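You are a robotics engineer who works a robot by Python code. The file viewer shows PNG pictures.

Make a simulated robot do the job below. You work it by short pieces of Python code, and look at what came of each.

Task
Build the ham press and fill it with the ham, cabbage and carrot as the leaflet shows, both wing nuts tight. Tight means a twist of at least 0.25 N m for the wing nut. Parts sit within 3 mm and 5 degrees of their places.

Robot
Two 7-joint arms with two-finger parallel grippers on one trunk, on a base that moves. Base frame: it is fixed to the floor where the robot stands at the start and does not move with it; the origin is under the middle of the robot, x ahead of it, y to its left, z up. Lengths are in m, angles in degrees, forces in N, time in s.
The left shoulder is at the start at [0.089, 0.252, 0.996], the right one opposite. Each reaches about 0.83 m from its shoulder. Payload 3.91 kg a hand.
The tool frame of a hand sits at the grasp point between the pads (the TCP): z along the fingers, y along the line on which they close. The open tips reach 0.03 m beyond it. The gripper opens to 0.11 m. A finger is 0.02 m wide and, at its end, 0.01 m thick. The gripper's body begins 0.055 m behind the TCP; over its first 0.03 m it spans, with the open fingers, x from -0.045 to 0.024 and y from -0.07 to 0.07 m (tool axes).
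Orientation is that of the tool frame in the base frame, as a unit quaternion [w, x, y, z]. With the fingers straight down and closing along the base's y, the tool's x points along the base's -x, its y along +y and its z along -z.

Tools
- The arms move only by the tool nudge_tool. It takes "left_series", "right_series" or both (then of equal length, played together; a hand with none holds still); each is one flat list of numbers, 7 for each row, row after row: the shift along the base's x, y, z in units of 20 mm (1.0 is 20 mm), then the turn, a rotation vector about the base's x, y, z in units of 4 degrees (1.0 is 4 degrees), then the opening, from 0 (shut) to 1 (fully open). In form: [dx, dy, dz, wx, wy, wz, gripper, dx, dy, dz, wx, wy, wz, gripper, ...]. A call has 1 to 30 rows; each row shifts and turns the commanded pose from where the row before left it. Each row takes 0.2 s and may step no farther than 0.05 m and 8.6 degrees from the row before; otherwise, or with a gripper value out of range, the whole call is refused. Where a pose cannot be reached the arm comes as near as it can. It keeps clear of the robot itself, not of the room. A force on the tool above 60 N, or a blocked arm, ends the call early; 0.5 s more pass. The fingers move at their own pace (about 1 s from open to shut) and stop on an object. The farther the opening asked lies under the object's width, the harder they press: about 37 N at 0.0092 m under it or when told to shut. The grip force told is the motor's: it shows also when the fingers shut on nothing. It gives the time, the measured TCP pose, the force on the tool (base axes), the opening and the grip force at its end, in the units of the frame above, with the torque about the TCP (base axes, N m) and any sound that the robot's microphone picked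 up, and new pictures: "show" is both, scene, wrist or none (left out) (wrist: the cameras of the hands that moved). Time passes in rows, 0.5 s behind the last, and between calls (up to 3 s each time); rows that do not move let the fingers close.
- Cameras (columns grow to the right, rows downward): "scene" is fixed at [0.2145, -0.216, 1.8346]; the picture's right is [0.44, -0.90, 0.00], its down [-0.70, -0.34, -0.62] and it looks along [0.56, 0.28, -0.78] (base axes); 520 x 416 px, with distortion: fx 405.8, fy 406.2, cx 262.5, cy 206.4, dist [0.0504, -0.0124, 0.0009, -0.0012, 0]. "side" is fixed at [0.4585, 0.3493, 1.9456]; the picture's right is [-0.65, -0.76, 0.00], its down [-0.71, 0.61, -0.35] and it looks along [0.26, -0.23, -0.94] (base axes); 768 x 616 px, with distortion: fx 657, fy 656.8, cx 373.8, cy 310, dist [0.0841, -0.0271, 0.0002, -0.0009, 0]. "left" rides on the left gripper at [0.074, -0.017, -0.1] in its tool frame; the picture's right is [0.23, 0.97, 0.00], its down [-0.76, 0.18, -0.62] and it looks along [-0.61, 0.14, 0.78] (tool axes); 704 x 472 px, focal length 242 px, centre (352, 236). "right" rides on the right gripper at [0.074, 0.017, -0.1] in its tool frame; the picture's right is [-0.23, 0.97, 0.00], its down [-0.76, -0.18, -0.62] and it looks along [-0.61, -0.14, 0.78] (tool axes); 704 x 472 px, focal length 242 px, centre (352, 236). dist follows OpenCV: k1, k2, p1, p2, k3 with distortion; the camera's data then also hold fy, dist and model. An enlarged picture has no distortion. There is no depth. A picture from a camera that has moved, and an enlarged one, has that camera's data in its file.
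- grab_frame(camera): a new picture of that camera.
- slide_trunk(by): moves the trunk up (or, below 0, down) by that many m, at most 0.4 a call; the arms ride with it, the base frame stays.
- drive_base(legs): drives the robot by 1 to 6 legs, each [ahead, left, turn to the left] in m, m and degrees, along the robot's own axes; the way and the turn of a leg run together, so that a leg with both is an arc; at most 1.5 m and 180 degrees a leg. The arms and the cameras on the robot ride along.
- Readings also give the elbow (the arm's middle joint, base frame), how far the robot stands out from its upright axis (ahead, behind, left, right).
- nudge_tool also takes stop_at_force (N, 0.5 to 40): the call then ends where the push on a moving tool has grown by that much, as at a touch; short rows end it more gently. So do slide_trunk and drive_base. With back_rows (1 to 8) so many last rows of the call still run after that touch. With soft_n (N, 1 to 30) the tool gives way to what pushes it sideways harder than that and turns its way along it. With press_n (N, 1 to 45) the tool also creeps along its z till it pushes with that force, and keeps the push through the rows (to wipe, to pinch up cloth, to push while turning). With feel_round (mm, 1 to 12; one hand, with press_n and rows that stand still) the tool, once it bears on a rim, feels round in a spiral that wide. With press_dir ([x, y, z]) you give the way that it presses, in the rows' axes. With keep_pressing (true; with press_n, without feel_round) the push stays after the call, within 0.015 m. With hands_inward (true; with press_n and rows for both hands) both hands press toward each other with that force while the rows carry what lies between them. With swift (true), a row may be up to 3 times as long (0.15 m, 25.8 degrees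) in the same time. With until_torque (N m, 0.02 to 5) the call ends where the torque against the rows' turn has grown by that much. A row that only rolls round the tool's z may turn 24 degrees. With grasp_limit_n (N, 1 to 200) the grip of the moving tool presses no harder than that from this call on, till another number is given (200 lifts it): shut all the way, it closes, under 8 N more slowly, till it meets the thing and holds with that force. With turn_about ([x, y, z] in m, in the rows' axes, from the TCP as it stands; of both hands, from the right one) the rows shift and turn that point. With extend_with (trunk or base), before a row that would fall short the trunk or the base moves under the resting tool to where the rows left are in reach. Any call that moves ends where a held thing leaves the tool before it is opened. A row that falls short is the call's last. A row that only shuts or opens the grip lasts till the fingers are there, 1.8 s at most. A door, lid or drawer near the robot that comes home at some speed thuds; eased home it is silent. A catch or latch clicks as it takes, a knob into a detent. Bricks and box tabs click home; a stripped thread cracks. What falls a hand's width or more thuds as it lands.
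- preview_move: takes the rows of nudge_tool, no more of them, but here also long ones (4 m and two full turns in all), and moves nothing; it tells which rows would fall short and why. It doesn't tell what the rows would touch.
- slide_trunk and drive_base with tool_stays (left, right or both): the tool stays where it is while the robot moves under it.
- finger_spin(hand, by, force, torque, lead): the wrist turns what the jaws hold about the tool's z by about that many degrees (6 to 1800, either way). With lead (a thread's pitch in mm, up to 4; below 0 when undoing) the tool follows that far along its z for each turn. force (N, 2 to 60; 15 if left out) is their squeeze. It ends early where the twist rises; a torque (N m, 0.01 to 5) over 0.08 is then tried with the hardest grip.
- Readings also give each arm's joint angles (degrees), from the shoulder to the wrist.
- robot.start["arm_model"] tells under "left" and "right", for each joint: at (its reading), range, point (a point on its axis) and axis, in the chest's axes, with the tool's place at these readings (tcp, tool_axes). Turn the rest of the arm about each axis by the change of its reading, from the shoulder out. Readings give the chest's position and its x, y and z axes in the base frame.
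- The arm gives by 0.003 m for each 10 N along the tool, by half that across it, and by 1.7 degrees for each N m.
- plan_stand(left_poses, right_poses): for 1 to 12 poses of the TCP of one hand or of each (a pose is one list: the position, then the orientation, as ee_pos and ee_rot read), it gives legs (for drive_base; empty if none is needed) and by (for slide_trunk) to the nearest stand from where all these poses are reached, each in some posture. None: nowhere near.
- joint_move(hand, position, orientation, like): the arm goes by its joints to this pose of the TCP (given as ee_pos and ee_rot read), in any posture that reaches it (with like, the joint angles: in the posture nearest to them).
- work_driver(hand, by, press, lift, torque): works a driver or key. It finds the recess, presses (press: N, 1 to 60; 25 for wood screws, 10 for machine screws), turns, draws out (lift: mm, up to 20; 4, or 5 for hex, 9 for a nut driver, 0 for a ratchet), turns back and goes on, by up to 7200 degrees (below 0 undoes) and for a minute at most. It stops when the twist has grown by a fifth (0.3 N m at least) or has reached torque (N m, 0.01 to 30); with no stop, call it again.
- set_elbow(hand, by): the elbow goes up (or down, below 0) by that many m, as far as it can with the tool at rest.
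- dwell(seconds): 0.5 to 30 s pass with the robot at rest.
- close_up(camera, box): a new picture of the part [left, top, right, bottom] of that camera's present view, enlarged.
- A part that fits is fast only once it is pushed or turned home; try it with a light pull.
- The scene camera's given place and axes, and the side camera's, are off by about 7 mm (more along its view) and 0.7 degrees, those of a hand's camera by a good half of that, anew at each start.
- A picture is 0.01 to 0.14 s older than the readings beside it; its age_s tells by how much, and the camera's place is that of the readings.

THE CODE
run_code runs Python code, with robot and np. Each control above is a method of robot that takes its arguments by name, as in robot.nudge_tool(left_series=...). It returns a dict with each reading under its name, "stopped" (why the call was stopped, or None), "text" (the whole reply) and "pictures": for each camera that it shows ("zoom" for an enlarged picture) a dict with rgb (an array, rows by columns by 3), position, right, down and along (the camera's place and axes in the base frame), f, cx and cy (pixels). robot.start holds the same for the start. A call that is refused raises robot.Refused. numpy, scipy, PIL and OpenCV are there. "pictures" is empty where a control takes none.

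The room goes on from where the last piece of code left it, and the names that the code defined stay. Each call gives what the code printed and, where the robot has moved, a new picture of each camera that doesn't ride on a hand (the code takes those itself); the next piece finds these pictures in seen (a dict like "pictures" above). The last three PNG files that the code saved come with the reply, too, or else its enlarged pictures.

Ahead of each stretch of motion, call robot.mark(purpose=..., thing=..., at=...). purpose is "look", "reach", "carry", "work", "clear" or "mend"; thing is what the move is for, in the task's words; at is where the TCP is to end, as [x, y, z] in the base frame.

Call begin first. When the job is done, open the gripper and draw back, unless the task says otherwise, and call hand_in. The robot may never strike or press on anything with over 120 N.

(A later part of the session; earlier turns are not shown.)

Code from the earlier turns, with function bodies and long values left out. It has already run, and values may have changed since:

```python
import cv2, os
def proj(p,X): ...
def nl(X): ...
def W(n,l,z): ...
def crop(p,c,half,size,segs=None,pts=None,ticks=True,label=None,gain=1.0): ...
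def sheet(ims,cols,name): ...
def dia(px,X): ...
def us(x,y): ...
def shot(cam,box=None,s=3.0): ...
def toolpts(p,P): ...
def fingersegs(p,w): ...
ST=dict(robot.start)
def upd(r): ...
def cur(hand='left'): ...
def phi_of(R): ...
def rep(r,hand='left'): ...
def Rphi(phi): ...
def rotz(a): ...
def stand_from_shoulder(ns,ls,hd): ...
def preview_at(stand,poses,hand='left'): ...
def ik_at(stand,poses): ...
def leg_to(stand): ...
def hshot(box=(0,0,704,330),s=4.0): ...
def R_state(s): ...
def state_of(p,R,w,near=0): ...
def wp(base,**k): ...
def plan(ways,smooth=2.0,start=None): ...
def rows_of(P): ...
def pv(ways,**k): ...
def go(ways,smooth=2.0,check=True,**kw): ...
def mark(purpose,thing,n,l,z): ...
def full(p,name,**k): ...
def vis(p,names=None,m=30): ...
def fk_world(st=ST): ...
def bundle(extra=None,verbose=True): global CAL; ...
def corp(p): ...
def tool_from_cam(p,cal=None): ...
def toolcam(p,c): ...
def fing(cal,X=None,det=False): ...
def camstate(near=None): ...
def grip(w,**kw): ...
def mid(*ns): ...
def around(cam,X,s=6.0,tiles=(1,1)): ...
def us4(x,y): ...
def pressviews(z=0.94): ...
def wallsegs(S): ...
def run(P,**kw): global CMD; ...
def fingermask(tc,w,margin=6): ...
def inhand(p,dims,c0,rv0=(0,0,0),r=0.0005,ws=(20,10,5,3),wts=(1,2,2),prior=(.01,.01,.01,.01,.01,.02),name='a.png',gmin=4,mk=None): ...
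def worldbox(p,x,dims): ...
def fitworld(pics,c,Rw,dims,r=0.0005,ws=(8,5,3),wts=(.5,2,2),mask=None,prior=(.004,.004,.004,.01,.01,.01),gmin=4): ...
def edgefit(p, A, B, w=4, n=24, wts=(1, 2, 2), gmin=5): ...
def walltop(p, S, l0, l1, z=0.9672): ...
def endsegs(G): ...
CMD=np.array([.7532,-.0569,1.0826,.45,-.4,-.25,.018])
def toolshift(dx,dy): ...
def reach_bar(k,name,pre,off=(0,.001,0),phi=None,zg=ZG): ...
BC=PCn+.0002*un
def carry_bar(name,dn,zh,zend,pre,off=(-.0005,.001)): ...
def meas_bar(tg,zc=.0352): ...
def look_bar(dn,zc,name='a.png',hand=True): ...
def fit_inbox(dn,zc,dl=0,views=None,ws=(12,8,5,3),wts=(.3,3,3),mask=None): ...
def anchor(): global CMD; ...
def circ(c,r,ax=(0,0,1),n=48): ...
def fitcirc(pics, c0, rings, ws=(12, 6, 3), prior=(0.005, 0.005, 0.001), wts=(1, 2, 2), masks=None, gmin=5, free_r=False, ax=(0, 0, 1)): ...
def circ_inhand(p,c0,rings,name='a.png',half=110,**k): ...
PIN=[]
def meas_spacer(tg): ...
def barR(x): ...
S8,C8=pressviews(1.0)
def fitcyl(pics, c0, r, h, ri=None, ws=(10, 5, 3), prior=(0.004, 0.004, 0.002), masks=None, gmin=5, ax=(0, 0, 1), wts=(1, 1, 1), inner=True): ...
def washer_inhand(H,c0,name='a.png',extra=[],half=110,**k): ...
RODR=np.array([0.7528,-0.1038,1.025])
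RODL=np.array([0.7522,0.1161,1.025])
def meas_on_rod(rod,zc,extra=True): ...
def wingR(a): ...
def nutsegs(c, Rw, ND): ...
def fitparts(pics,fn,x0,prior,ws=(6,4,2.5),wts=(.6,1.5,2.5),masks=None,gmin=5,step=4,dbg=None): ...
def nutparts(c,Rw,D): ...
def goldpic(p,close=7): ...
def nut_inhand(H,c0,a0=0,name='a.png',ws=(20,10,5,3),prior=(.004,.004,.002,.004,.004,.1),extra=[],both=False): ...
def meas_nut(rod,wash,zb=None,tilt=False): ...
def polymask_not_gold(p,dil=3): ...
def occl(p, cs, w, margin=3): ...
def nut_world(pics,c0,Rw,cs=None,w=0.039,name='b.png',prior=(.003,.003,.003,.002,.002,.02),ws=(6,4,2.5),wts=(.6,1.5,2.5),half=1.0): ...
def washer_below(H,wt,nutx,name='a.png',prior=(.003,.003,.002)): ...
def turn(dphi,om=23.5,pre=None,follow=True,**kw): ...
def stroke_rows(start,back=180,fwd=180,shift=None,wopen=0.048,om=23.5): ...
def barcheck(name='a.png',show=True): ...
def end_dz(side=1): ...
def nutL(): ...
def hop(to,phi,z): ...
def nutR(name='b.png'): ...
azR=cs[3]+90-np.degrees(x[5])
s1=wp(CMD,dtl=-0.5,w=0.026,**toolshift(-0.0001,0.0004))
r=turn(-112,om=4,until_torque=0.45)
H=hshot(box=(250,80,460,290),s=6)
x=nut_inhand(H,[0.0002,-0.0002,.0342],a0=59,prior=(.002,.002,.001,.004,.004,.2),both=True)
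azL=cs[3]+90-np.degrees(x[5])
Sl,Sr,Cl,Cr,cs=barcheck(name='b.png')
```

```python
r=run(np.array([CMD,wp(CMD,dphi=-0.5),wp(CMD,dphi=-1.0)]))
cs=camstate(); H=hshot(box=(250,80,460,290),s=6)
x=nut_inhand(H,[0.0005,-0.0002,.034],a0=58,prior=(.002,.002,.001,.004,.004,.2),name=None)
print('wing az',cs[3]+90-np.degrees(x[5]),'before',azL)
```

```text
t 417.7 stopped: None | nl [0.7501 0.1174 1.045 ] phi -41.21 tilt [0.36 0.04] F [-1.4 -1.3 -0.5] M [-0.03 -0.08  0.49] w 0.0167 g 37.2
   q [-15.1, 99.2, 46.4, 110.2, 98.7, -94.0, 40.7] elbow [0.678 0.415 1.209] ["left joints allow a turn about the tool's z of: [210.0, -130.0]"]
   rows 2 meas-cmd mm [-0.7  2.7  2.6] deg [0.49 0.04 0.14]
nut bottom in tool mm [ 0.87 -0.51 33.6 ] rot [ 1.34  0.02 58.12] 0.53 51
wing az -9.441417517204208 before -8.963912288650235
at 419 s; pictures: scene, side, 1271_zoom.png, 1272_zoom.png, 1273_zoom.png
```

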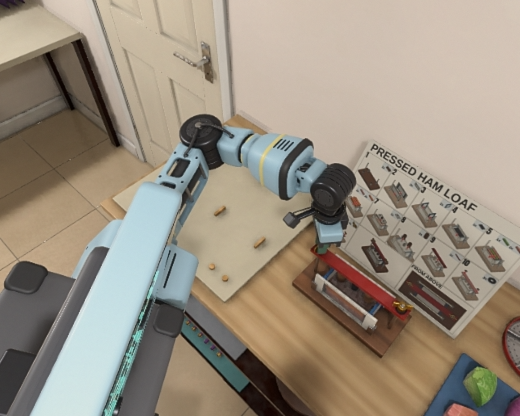

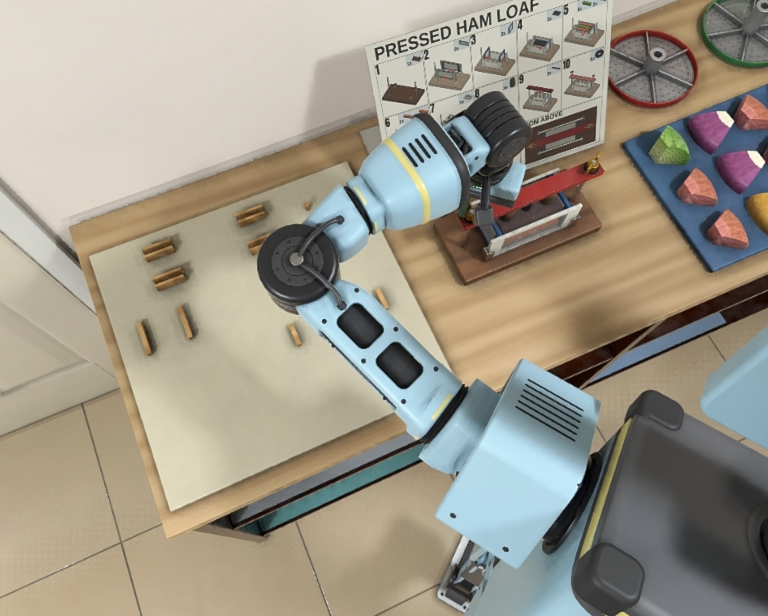

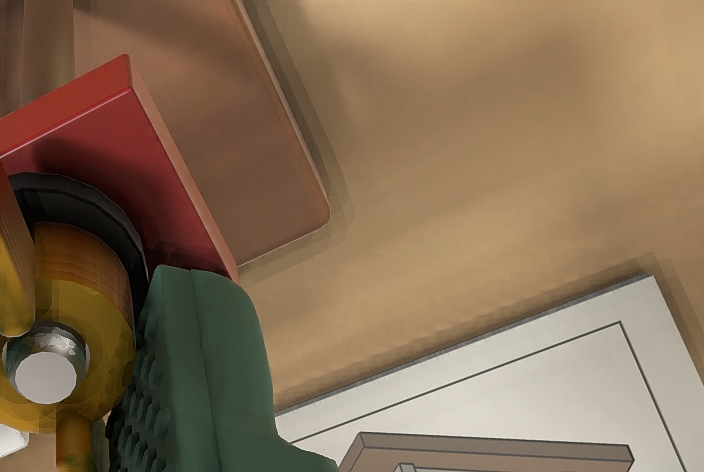

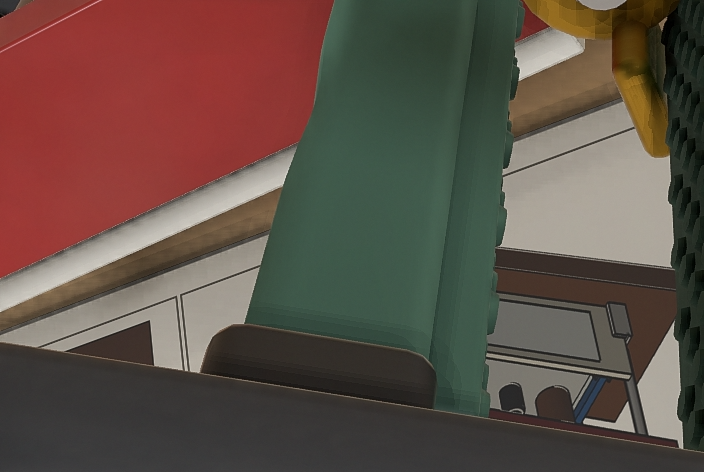

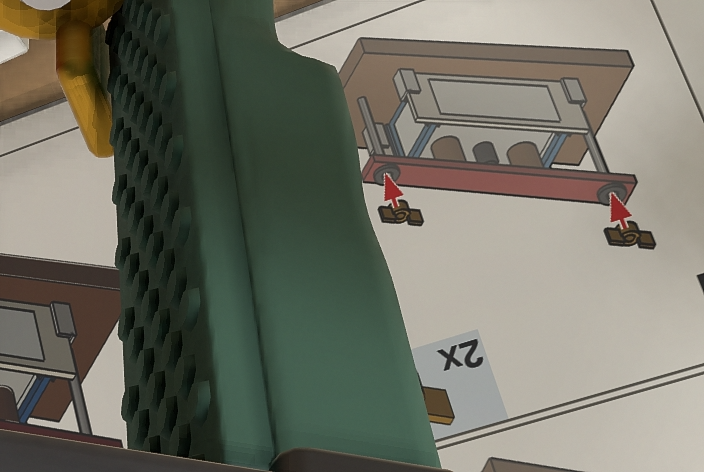

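```python
mark('clear','wing nut',0.68,0.36,1.14)
grip(0.034)
go([dict(z=1.075,v=0.025,w=0.04),dict(z=1.115,dl=0.03,w=0.07),dict(n=0.68,l=0.36,z=1.14,w=0.11)],smooth=2.0)
S9,C9=pressviews(0.96)
Sl,Sr,Cl,Cr,cs=barcheck(show=False)
for nm,rod,az,pics in(('L',RODL,-9,[Sl,Cl]),('R',RODR,-60,[Sr,Cr])):
    print(nm); nut_world(pics,W(rod[0],rod[1],1.0095),wingR(az),None,name=None,prior=(.001,.001,.003,.01,.01,.1))
    X=W(rod[0],rod[1],1.0078)
    ms=[polymask_not_gold(p,4) for p in pics]
    xs,e,k=fitcyl(pics,X,.0119,.0038,None,ws=(6,4,2.5),prior=(.003,.003,.002),masks=ms); print('  washer',nl(xs),'off rod mm',((nl(xs)-rod)[:2]*1e3).round(1),round(e,2),k)
X=W(BC[0],BC[1],0.96)
sheet([crop(S9,proj(S9,X),(560,300),1400,ticks=False)],1,'a.png')
sheet([crop(C9,proj(C9,X),(430,370),1300,ticks=False)],1,'b.png')
```

```text
t 419.2 stopped: None | nl [0.752  0.1165 1.0469] phi -42.39 tilt [0.25 0.06] F [ 0.1  0.7 -0.1] M [-0.02  0.03  0.01] w 0.0345 g 0.0
   q [-15.1, 99.2, 46.5, 110.0, 98.9, -94.1, 39.5] elbow [0.678 0.417 1.21 ] ["left joints allow a turn about the tool's z of: [210.0, -130.0]"]
   rows 1 meas-cmd mm [1.1 1.8 4.5] deg [-0.69  0.06  0.25]
t 423.5 stopped: None | nl [0.681  0.3612 1.1427] phi -42.03 tilt [0.39 0.15] F [ 0.8  0.2 -0.3] M [ 0.01  0.   -0.01] w 0.1086 g 0.0
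   q [83.4, 137.5, -49.9, 124.3, 117.8, -92.6, 8.2] elbow [0.463 0.58  1.305] ["left joints allow a turn about the tool's z of: [190.0, -170.0]"]
   rows 10 meas-cmd mm [1.  1.2 2.7] deg [-0.33  0.15  0.11]
world: centre [0.7521 0.0058 1.0006] shift mm [-0.7 -0.7 -1. ] phi,tn,tl [-89.8   -0.05  -0.06] res 0.15 108
   bar top at holes L,R [array([0.7517, 0.1158, 1.0055]), array([ 0.7524, -0.1042,  1.0057])]
L
nut bottom [0.7525 0.1163 1.0094] axis [ 0.03 -0.06] wing az -8.7 0.21 [69, 53]
  washer [0.7515 0.1155 1.0075] off rod mm [-0.7 -0.6] 0.11 37
R
nut bottom [ 0.753  -0.1037  1.0098] axis [ 0.08 -0.05] wing az -59.8 0.24 [69, 60]
  washer [ 0.7528 -0.1045  1.008 ] off rod mm [-0.  -0.7] 0.13 50
at 424 s; pictures: scene, side, a.png, b.png
```

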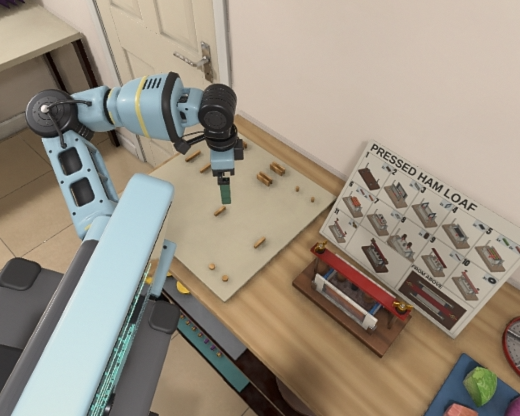

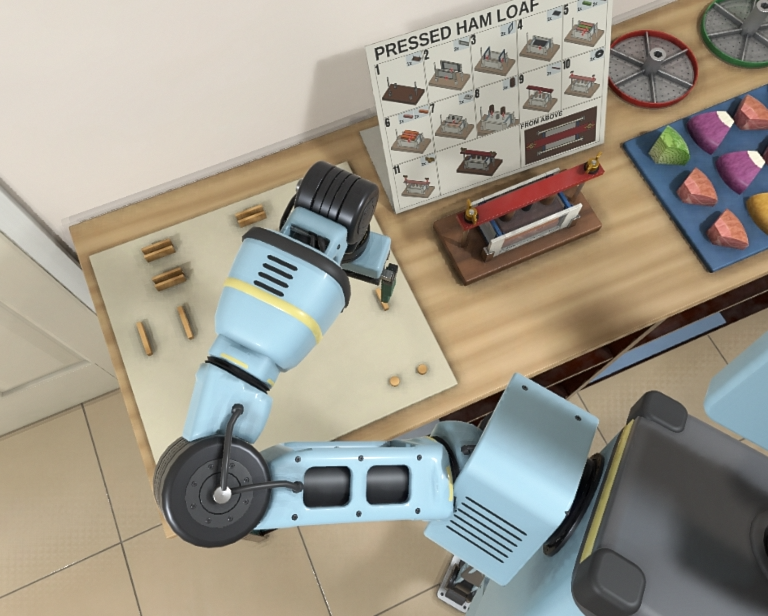

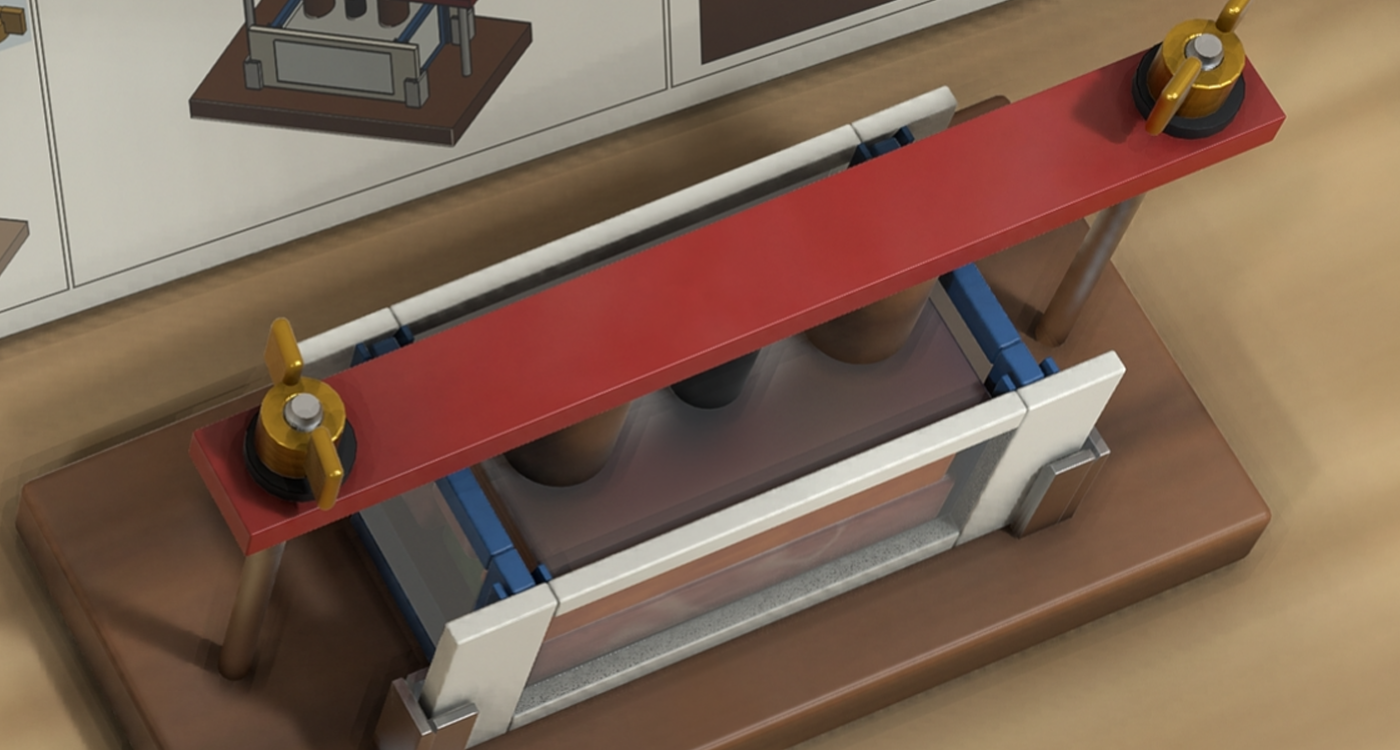

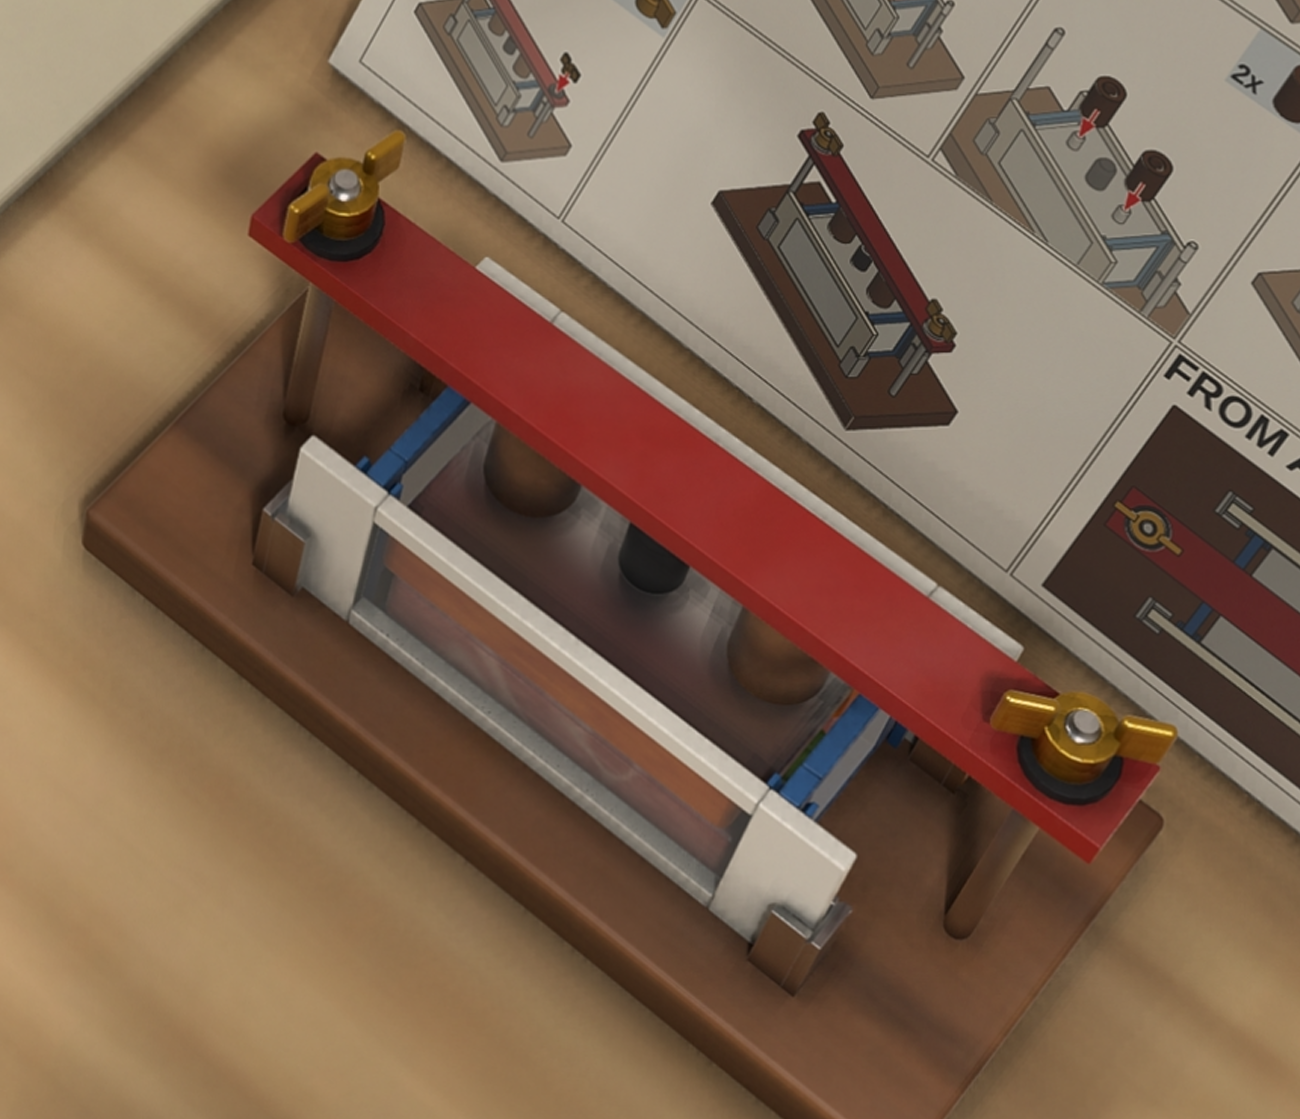

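```python
def redmask(p):
    I=p['rgb'].astype(float); return cv2.dilate(((I[...,0]>1.9*I[...,1])&(I[...,0]>90)&(np.abs(I[...,1]-I[...,2])<14)).astype(np.uint8),np.ones((9,9),np.uint8))
ms=[redmask(S9),redmask(C9)]; sg=[]
for i in(0,1):
    xs,e,k=fitcyl([S9,C9],W(PIN[i][0],PIN[i][1],0.978),.0129,.0357,None,ws=(6,4,2.5),prior=(.003,.003,.002),masks=ms,wts=(.6,2,2),gmin=3)
    print('spacer',i,nl(xs),'off pin mm',((nl(xs)[:2]-np.array(PIN[i][:2]))*1e3).round(1),round(e,2),k); sg.append(circ(W(PIN[i][0],PIN[i][1],0.960),.0129))
X=W(BC[0],BC[1],0.95)
a=[crop(p,proj(p,X),(330,230),800,ticks=False,segs=sg) for p in(S8,S9)]+[crop(p,proj(p,X),(250,175),800,ticks=False,segs=sg) for p in(C8,C9)]
sheet(a,2,'a.png')
ims=[]
for cam in('side','scene'):
    A=robot.start['pictures'][cam]['rgb']; B=robot.grab_frame(camera=cam)['pictures'][cam]['rgb']
    ims+=[cv2.resize(A,(768,616)),cv2.resize(B,(768,616))]
sheet(ims,2,'b.png')
```

```text
spacer 0 [ 0.7523 -0.0338  0.9774] off pin mm [-0.3 -1.5] 0.11 41
spacer 1 [0.7519 0.0435 0.9777] off pin mm [-0.6 -0.2] 0.1 37
at 424 s; pictures: a.png, b.png
```

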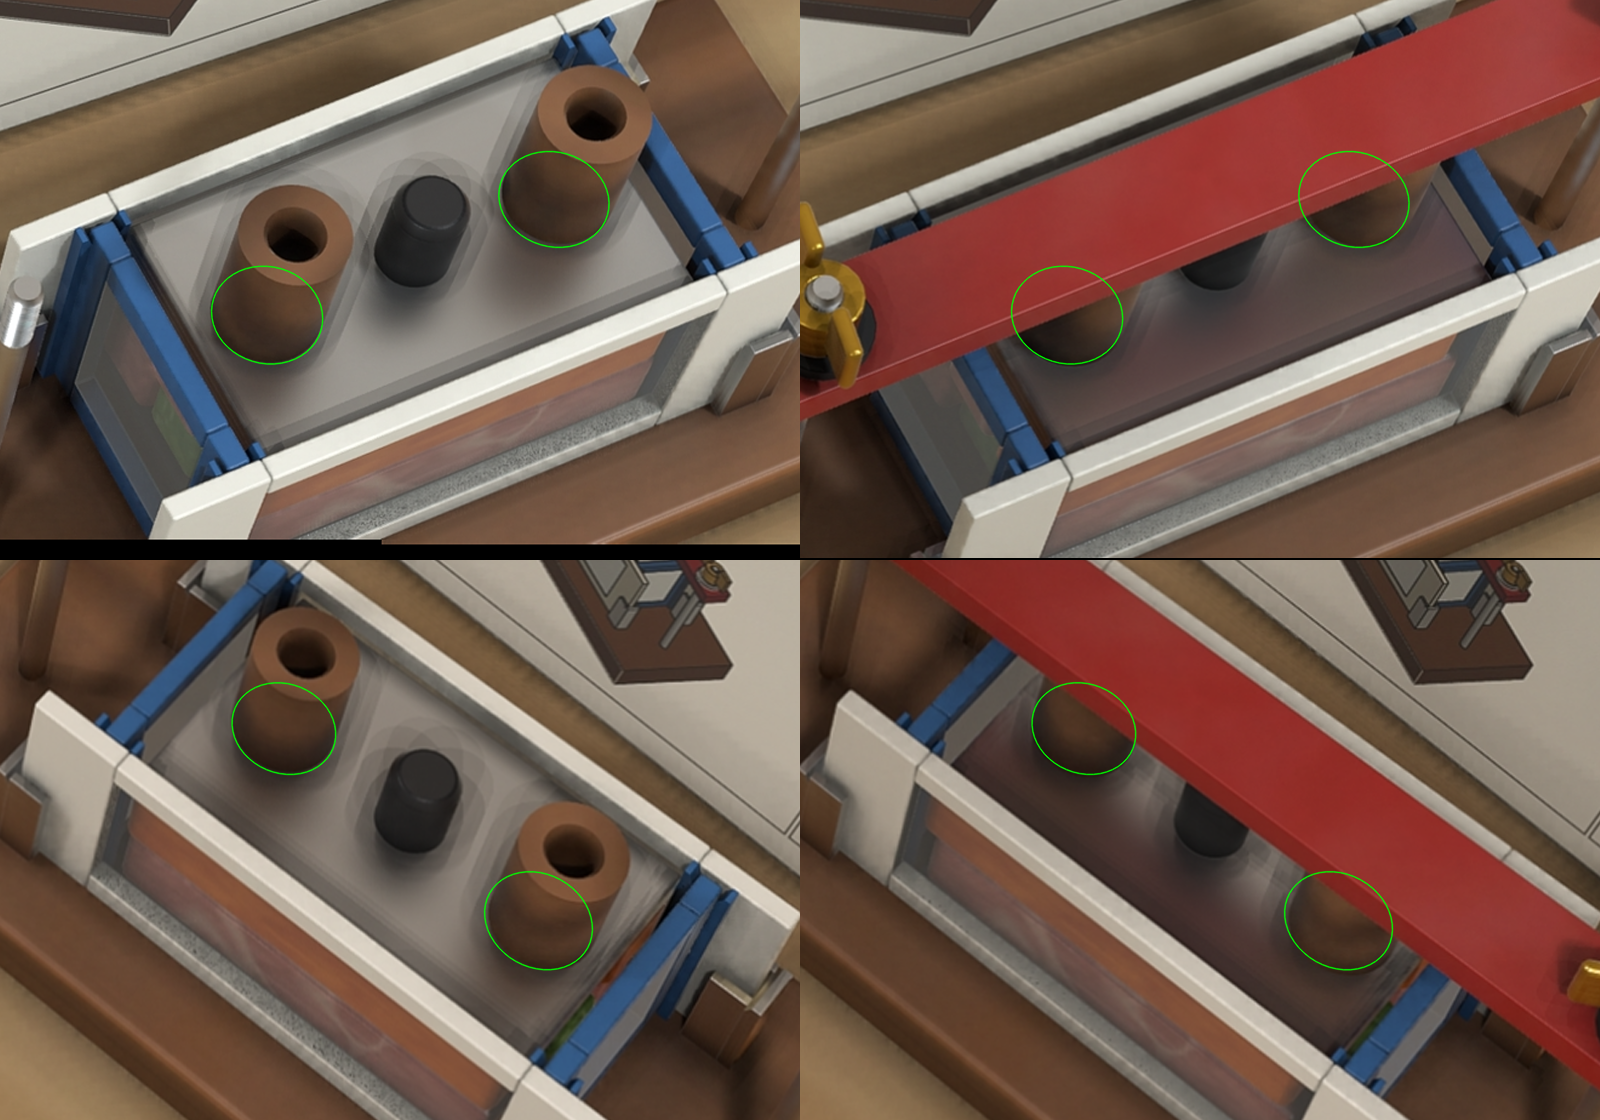

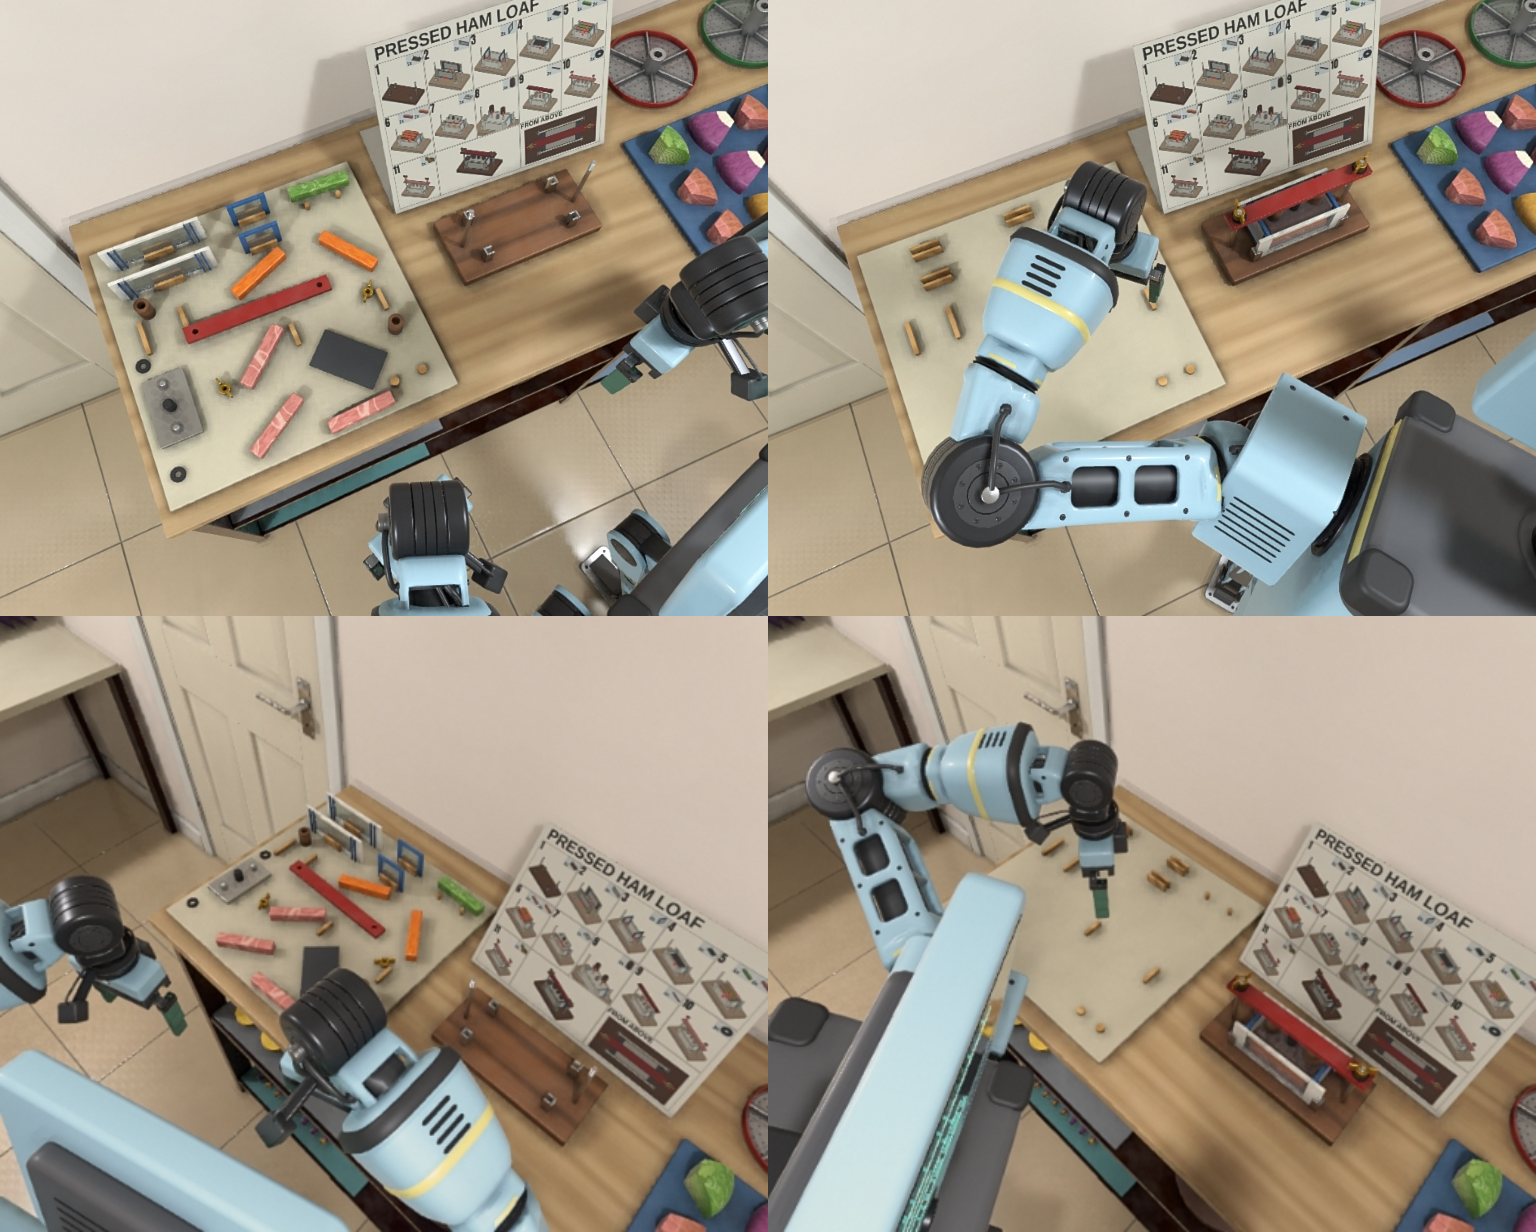

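Request:
hand_in()

```text
Handed in.
```

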